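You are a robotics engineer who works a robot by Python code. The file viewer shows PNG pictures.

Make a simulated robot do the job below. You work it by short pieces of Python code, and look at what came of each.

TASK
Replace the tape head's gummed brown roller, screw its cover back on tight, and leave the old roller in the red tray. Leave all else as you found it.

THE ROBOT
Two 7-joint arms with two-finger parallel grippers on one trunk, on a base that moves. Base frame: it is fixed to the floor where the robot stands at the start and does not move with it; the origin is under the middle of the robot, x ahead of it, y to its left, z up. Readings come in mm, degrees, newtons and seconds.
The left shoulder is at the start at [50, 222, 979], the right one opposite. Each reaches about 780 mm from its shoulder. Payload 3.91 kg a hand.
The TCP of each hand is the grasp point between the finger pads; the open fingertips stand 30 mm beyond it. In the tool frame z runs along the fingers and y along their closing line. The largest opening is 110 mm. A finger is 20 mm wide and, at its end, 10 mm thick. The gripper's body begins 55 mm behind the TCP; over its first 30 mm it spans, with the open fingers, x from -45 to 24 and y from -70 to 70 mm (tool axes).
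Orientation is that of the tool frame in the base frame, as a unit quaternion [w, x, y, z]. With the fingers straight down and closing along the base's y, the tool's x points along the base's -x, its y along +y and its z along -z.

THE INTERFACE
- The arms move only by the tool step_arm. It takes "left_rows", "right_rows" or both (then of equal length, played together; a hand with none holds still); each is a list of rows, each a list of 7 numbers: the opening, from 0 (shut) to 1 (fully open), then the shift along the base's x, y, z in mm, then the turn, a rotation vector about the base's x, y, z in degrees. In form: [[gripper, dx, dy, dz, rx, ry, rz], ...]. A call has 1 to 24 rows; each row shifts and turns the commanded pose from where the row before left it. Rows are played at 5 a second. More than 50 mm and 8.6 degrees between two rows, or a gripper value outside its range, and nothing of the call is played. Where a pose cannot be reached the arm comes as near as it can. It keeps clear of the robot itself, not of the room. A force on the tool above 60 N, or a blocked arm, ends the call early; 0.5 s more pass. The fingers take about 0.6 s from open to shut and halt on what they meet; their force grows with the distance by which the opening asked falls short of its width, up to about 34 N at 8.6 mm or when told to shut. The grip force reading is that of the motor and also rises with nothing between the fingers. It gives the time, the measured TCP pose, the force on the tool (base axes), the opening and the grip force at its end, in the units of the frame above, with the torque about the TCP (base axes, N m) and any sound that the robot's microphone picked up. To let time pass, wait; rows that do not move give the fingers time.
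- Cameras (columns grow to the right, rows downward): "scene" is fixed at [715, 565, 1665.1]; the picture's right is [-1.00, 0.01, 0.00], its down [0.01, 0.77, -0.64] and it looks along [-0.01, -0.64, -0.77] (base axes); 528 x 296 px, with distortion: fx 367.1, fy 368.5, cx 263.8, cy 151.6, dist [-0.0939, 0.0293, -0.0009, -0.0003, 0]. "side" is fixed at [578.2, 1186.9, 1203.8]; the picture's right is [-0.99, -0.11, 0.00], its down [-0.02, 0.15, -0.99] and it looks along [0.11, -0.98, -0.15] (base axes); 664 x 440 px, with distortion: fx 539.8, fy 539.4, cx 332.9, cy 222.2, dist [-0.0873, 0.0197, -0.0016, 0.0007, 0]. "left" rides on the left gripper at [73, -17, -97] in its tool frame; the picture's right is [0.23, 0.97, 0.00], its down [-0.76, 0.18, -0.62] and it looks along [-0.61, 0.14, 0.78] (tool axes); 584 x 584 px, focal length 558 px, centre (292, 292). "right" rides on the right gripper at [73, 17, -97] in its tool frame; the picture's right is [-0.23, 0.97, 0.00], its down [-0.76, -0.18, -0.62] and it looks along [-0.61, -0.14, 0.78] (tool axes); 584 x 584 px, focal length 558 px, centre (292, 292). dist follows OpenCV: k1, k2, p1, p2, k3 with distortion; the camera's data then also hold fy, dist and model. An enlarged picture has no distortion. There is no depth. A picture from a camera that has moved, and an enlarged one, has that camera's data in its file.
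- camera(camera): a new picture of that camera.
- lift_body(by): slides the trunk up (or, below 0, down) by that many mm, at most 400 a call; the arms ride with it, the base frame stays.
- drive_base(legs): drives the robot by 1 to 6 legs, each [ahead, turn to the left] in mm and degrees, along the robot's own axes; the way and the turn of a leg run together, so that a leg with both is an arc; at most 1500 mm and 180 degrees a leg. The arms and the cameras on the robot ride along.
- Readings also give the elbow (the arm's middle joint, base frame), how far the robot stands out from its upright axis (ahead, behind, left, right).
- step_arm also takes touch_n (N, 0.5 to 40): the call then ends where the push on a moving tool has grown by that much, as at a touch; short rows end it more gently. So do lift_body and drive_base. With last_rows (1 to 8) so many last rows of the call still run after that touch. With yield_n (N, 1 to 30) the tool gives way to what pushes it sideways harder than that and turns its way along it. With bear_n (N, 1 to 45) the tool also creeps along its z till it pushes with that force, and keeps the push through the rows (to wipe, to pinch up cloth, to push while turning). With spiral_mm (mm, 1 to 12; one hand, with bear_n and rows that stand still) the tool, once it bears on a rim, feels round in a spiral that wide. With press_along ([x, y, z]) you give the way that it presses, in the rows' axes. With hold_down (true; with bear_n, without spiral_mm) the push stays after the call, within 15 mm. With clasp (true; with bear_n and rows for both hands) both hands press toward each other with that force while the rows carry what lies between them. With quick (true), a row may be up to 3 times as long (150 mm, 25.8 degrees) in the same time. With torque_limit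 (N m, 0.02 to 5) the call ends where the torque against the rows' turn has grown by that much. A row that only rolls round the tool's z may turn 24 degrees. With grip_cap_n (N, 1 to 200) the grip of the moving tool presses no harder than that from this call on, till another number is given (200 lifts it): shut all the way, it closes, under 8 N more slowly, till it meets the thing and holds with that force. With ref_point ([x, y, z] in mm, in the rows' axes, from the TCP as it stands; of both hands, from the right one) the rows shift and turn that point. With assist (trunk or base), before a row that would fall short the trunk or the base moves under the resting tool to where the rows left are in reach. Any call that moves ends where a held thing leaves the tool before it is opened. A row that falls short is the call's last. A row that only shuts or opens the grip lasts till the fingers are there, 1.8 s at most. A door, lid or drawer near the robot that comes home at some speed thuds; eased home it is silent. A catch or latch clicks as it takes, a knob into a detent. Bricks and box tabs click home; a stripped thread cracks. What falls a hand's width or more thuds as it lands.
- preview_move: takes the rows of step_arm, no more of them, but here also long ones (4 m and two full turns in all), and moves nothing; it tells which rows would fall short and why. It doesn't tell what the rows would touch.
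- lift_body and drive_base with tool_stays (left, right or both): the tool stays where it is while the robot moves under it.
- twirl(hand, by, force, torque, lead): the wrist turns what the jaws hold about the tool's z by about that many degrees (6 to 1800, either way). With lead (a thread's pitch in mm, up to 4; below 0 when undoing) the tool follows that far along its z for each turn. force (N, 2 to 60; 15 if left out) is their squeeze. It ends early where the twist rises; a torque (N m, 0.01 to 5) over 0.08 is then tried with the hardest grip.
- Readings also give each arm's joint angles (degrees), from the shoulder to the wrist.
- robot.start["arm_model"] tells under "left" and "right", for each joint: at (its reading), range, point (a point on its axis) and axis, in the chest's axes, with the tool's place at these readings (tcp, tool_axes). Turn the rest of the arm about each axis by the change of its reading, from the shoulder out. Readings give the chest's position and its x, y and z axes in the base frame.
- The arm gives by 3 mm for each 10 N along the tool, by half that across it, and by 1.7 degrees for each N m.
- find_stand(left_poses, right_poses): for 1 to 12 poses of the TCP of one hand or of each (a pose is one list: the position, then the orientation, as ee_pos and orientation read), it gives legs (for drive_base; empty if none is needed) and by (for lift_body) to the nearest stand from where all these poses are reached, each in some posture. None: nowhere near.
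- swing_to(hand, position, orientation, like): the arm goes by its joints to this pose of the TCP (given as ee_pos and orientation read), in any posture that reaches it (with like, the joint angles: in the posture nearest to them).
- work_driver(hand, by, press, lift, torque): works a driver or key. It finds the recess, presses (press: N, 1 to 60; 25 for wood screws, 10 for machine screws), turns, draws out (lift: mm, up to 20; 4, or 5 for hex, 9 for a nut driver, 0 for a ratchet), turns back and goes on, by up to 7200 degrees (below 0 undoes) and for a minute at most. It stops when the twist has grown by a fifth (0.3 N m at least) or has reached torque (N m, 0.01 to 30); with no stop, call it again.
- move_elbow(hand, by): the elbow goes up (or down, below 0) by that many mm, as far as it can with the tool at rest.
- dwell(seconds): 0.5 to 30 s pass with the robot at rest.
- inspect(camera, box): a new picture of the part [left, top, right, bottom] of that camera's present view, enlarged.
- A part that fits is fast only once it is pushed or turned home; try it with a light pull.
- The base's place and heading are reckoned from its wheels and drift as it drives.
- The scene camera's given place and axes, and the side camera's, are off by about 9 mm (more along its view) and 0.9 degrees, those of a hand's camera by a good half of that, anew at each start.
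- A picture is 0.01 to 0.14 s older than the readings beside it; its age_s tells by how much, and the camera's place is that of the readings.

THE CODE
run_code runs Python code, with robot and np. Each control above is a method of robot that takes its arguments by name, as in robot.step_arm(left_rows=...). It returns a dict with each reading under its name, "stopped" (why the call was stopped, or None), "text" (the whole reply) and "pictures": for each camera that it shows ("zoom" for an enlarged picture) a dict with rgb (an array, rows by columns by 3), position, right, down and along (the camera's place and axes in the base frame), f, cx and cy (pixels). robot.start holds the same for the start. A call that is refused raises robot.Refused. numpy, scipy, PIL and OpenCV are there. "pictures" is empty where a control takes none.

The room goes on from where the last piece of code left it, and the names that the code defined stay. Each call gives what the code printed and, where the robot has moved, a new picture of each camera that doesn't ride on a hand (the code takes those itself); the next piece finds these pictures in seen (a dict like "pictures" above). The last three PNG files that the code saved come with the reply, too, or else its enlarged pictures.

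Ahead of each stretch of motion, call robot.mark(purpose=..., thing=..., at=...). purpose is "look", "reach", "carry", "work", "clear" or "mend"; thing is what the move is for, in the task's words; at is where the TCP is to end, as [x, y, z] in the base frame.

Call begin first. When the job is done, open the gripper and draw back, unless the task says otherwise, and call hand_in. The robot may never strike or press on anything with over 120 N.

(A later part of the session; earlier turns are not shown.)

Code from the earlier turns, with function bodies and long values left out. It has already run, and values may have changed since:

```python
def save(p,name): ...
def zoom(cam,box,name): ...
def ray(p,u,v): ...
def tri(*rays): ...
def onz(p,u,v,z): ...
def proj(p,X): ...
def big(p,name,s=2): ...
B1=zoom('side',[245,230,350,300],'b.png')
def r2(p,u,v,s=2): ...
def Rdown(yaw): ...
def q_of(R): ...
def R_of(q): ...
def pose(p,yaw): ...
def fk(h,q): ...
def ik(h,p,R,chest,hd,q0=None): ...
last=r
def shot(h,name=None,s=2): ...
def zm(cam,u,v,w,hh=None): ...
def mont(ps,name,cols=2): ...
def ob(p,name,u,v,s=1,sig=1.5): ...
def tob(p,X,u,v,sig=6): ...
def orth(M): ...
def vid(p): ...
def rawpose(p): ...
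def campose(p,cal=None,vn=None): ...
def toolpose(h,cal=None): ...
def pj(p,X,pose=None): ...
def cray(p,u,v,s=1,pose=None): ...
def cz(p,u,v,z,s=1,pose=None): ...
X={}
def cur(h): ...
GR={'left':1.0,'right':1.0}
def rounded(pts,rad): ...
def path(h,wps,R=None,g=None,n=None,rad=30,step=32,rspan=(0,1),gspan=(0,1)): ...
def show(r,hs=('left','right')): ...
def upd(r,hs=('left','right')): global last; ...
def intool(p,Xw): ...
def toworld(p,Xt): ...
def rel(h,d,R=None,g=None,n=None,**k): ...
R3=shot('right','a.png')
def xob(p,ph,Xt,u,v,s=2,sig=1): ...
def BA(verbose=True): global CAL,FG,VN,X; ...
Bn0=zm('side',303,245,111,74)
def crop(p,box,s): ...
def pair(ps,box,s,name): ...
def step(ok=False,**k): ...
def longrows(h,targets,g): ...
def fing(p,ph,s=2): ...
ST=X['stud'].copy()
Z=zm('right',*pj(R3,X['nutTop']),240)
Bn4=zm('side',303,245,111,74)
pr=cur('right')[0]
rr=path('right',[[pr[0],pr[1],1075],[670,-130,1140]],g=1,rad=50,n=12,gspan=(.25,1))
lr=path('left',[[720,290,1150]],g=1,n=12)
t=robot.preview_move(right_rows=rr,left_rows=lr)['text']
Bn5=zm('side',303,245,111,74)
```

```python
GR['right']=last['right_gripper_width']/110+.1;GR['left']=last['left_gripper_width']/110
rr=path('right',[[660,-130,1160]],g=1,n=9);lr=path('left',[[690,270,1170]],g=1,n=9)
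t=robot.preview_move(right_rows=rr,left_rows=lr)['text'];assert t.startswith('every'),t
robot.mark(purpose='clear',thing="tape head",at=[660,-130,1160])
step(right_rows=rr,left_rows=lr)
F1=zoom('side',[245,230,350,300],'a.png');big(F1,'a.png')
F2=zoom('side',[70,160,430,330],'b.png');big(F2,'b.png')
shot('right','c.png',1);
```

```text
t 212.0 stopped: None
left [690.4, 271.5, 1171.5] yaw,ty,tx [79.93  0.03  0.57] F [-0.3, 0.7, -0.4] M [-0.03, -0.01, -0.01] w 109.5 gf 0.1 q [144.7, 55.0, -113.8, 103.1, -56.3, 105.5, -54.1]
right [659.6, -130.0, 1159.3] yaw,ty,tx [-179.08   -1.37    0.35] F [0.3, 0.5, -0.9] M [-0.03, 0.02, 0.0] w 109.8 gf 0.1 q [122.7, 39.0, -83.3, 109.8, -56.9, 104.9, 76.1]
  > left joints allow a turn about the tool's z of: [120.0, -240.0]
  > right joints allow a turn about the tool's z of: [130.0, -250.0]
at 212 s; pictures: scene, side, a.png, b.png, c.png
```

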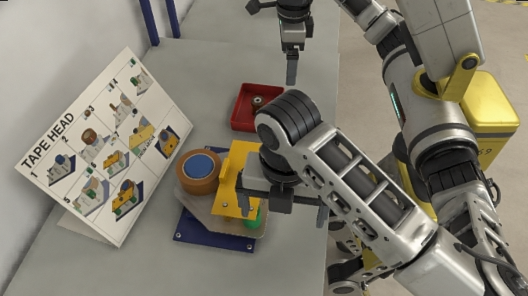

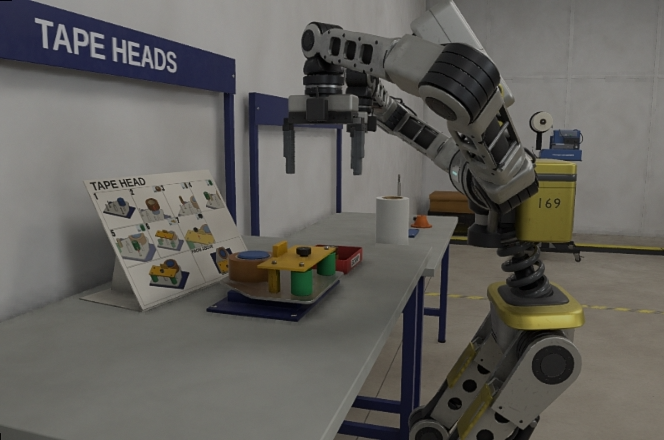

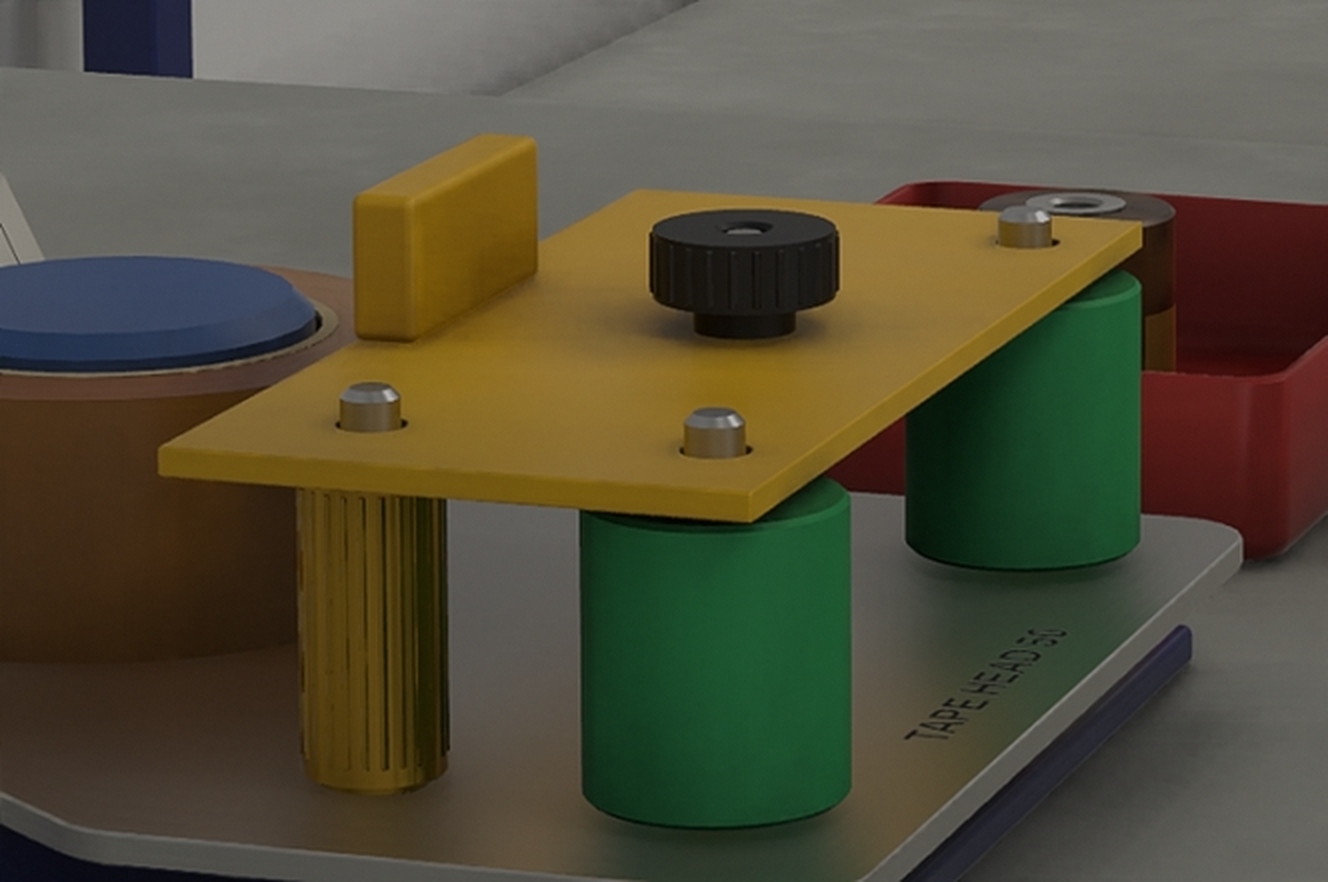

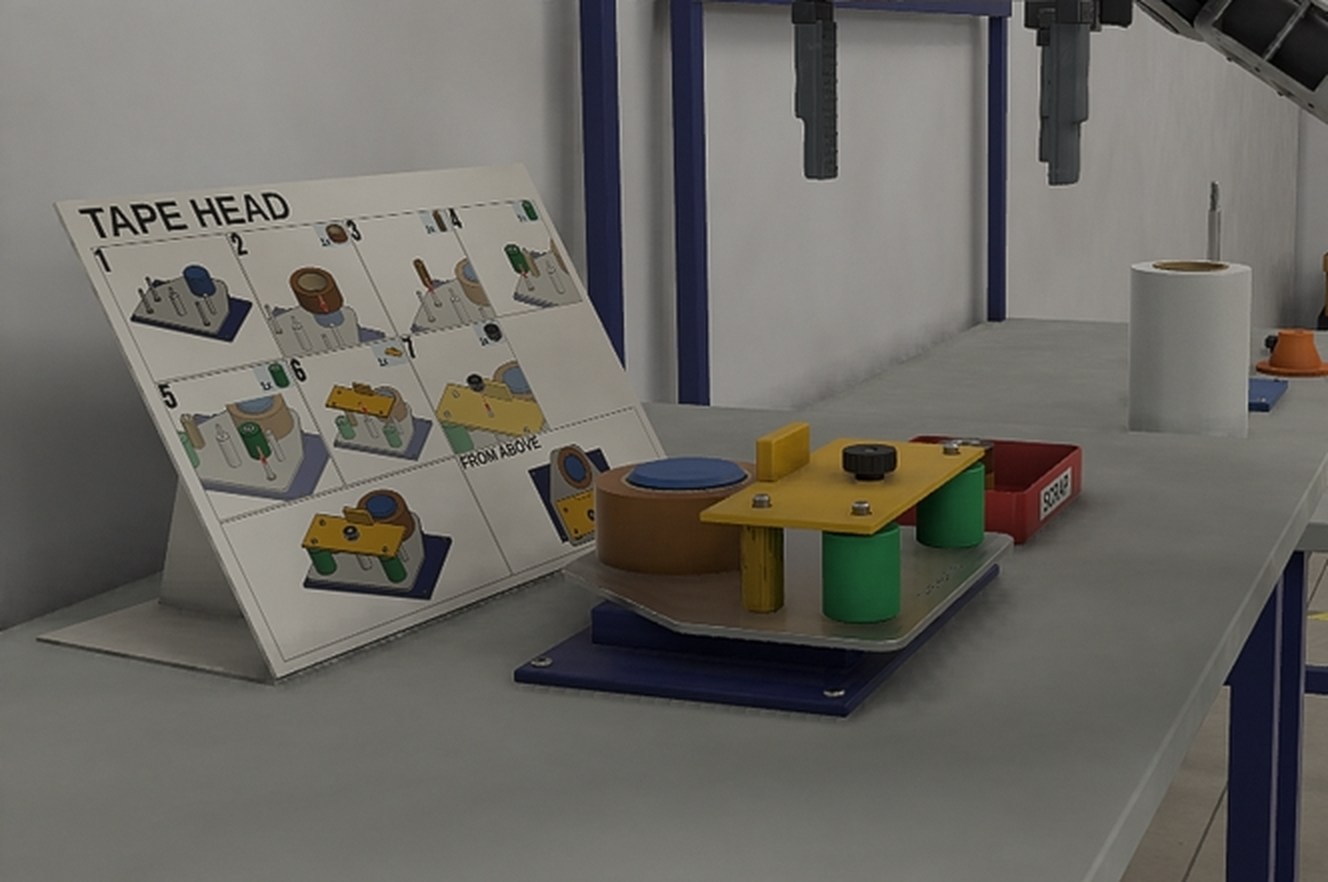

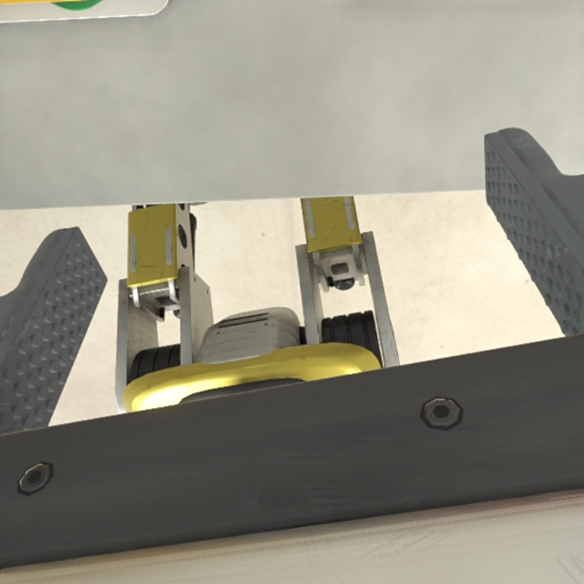

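Request:
hand_in()

```text
Handed in.
```

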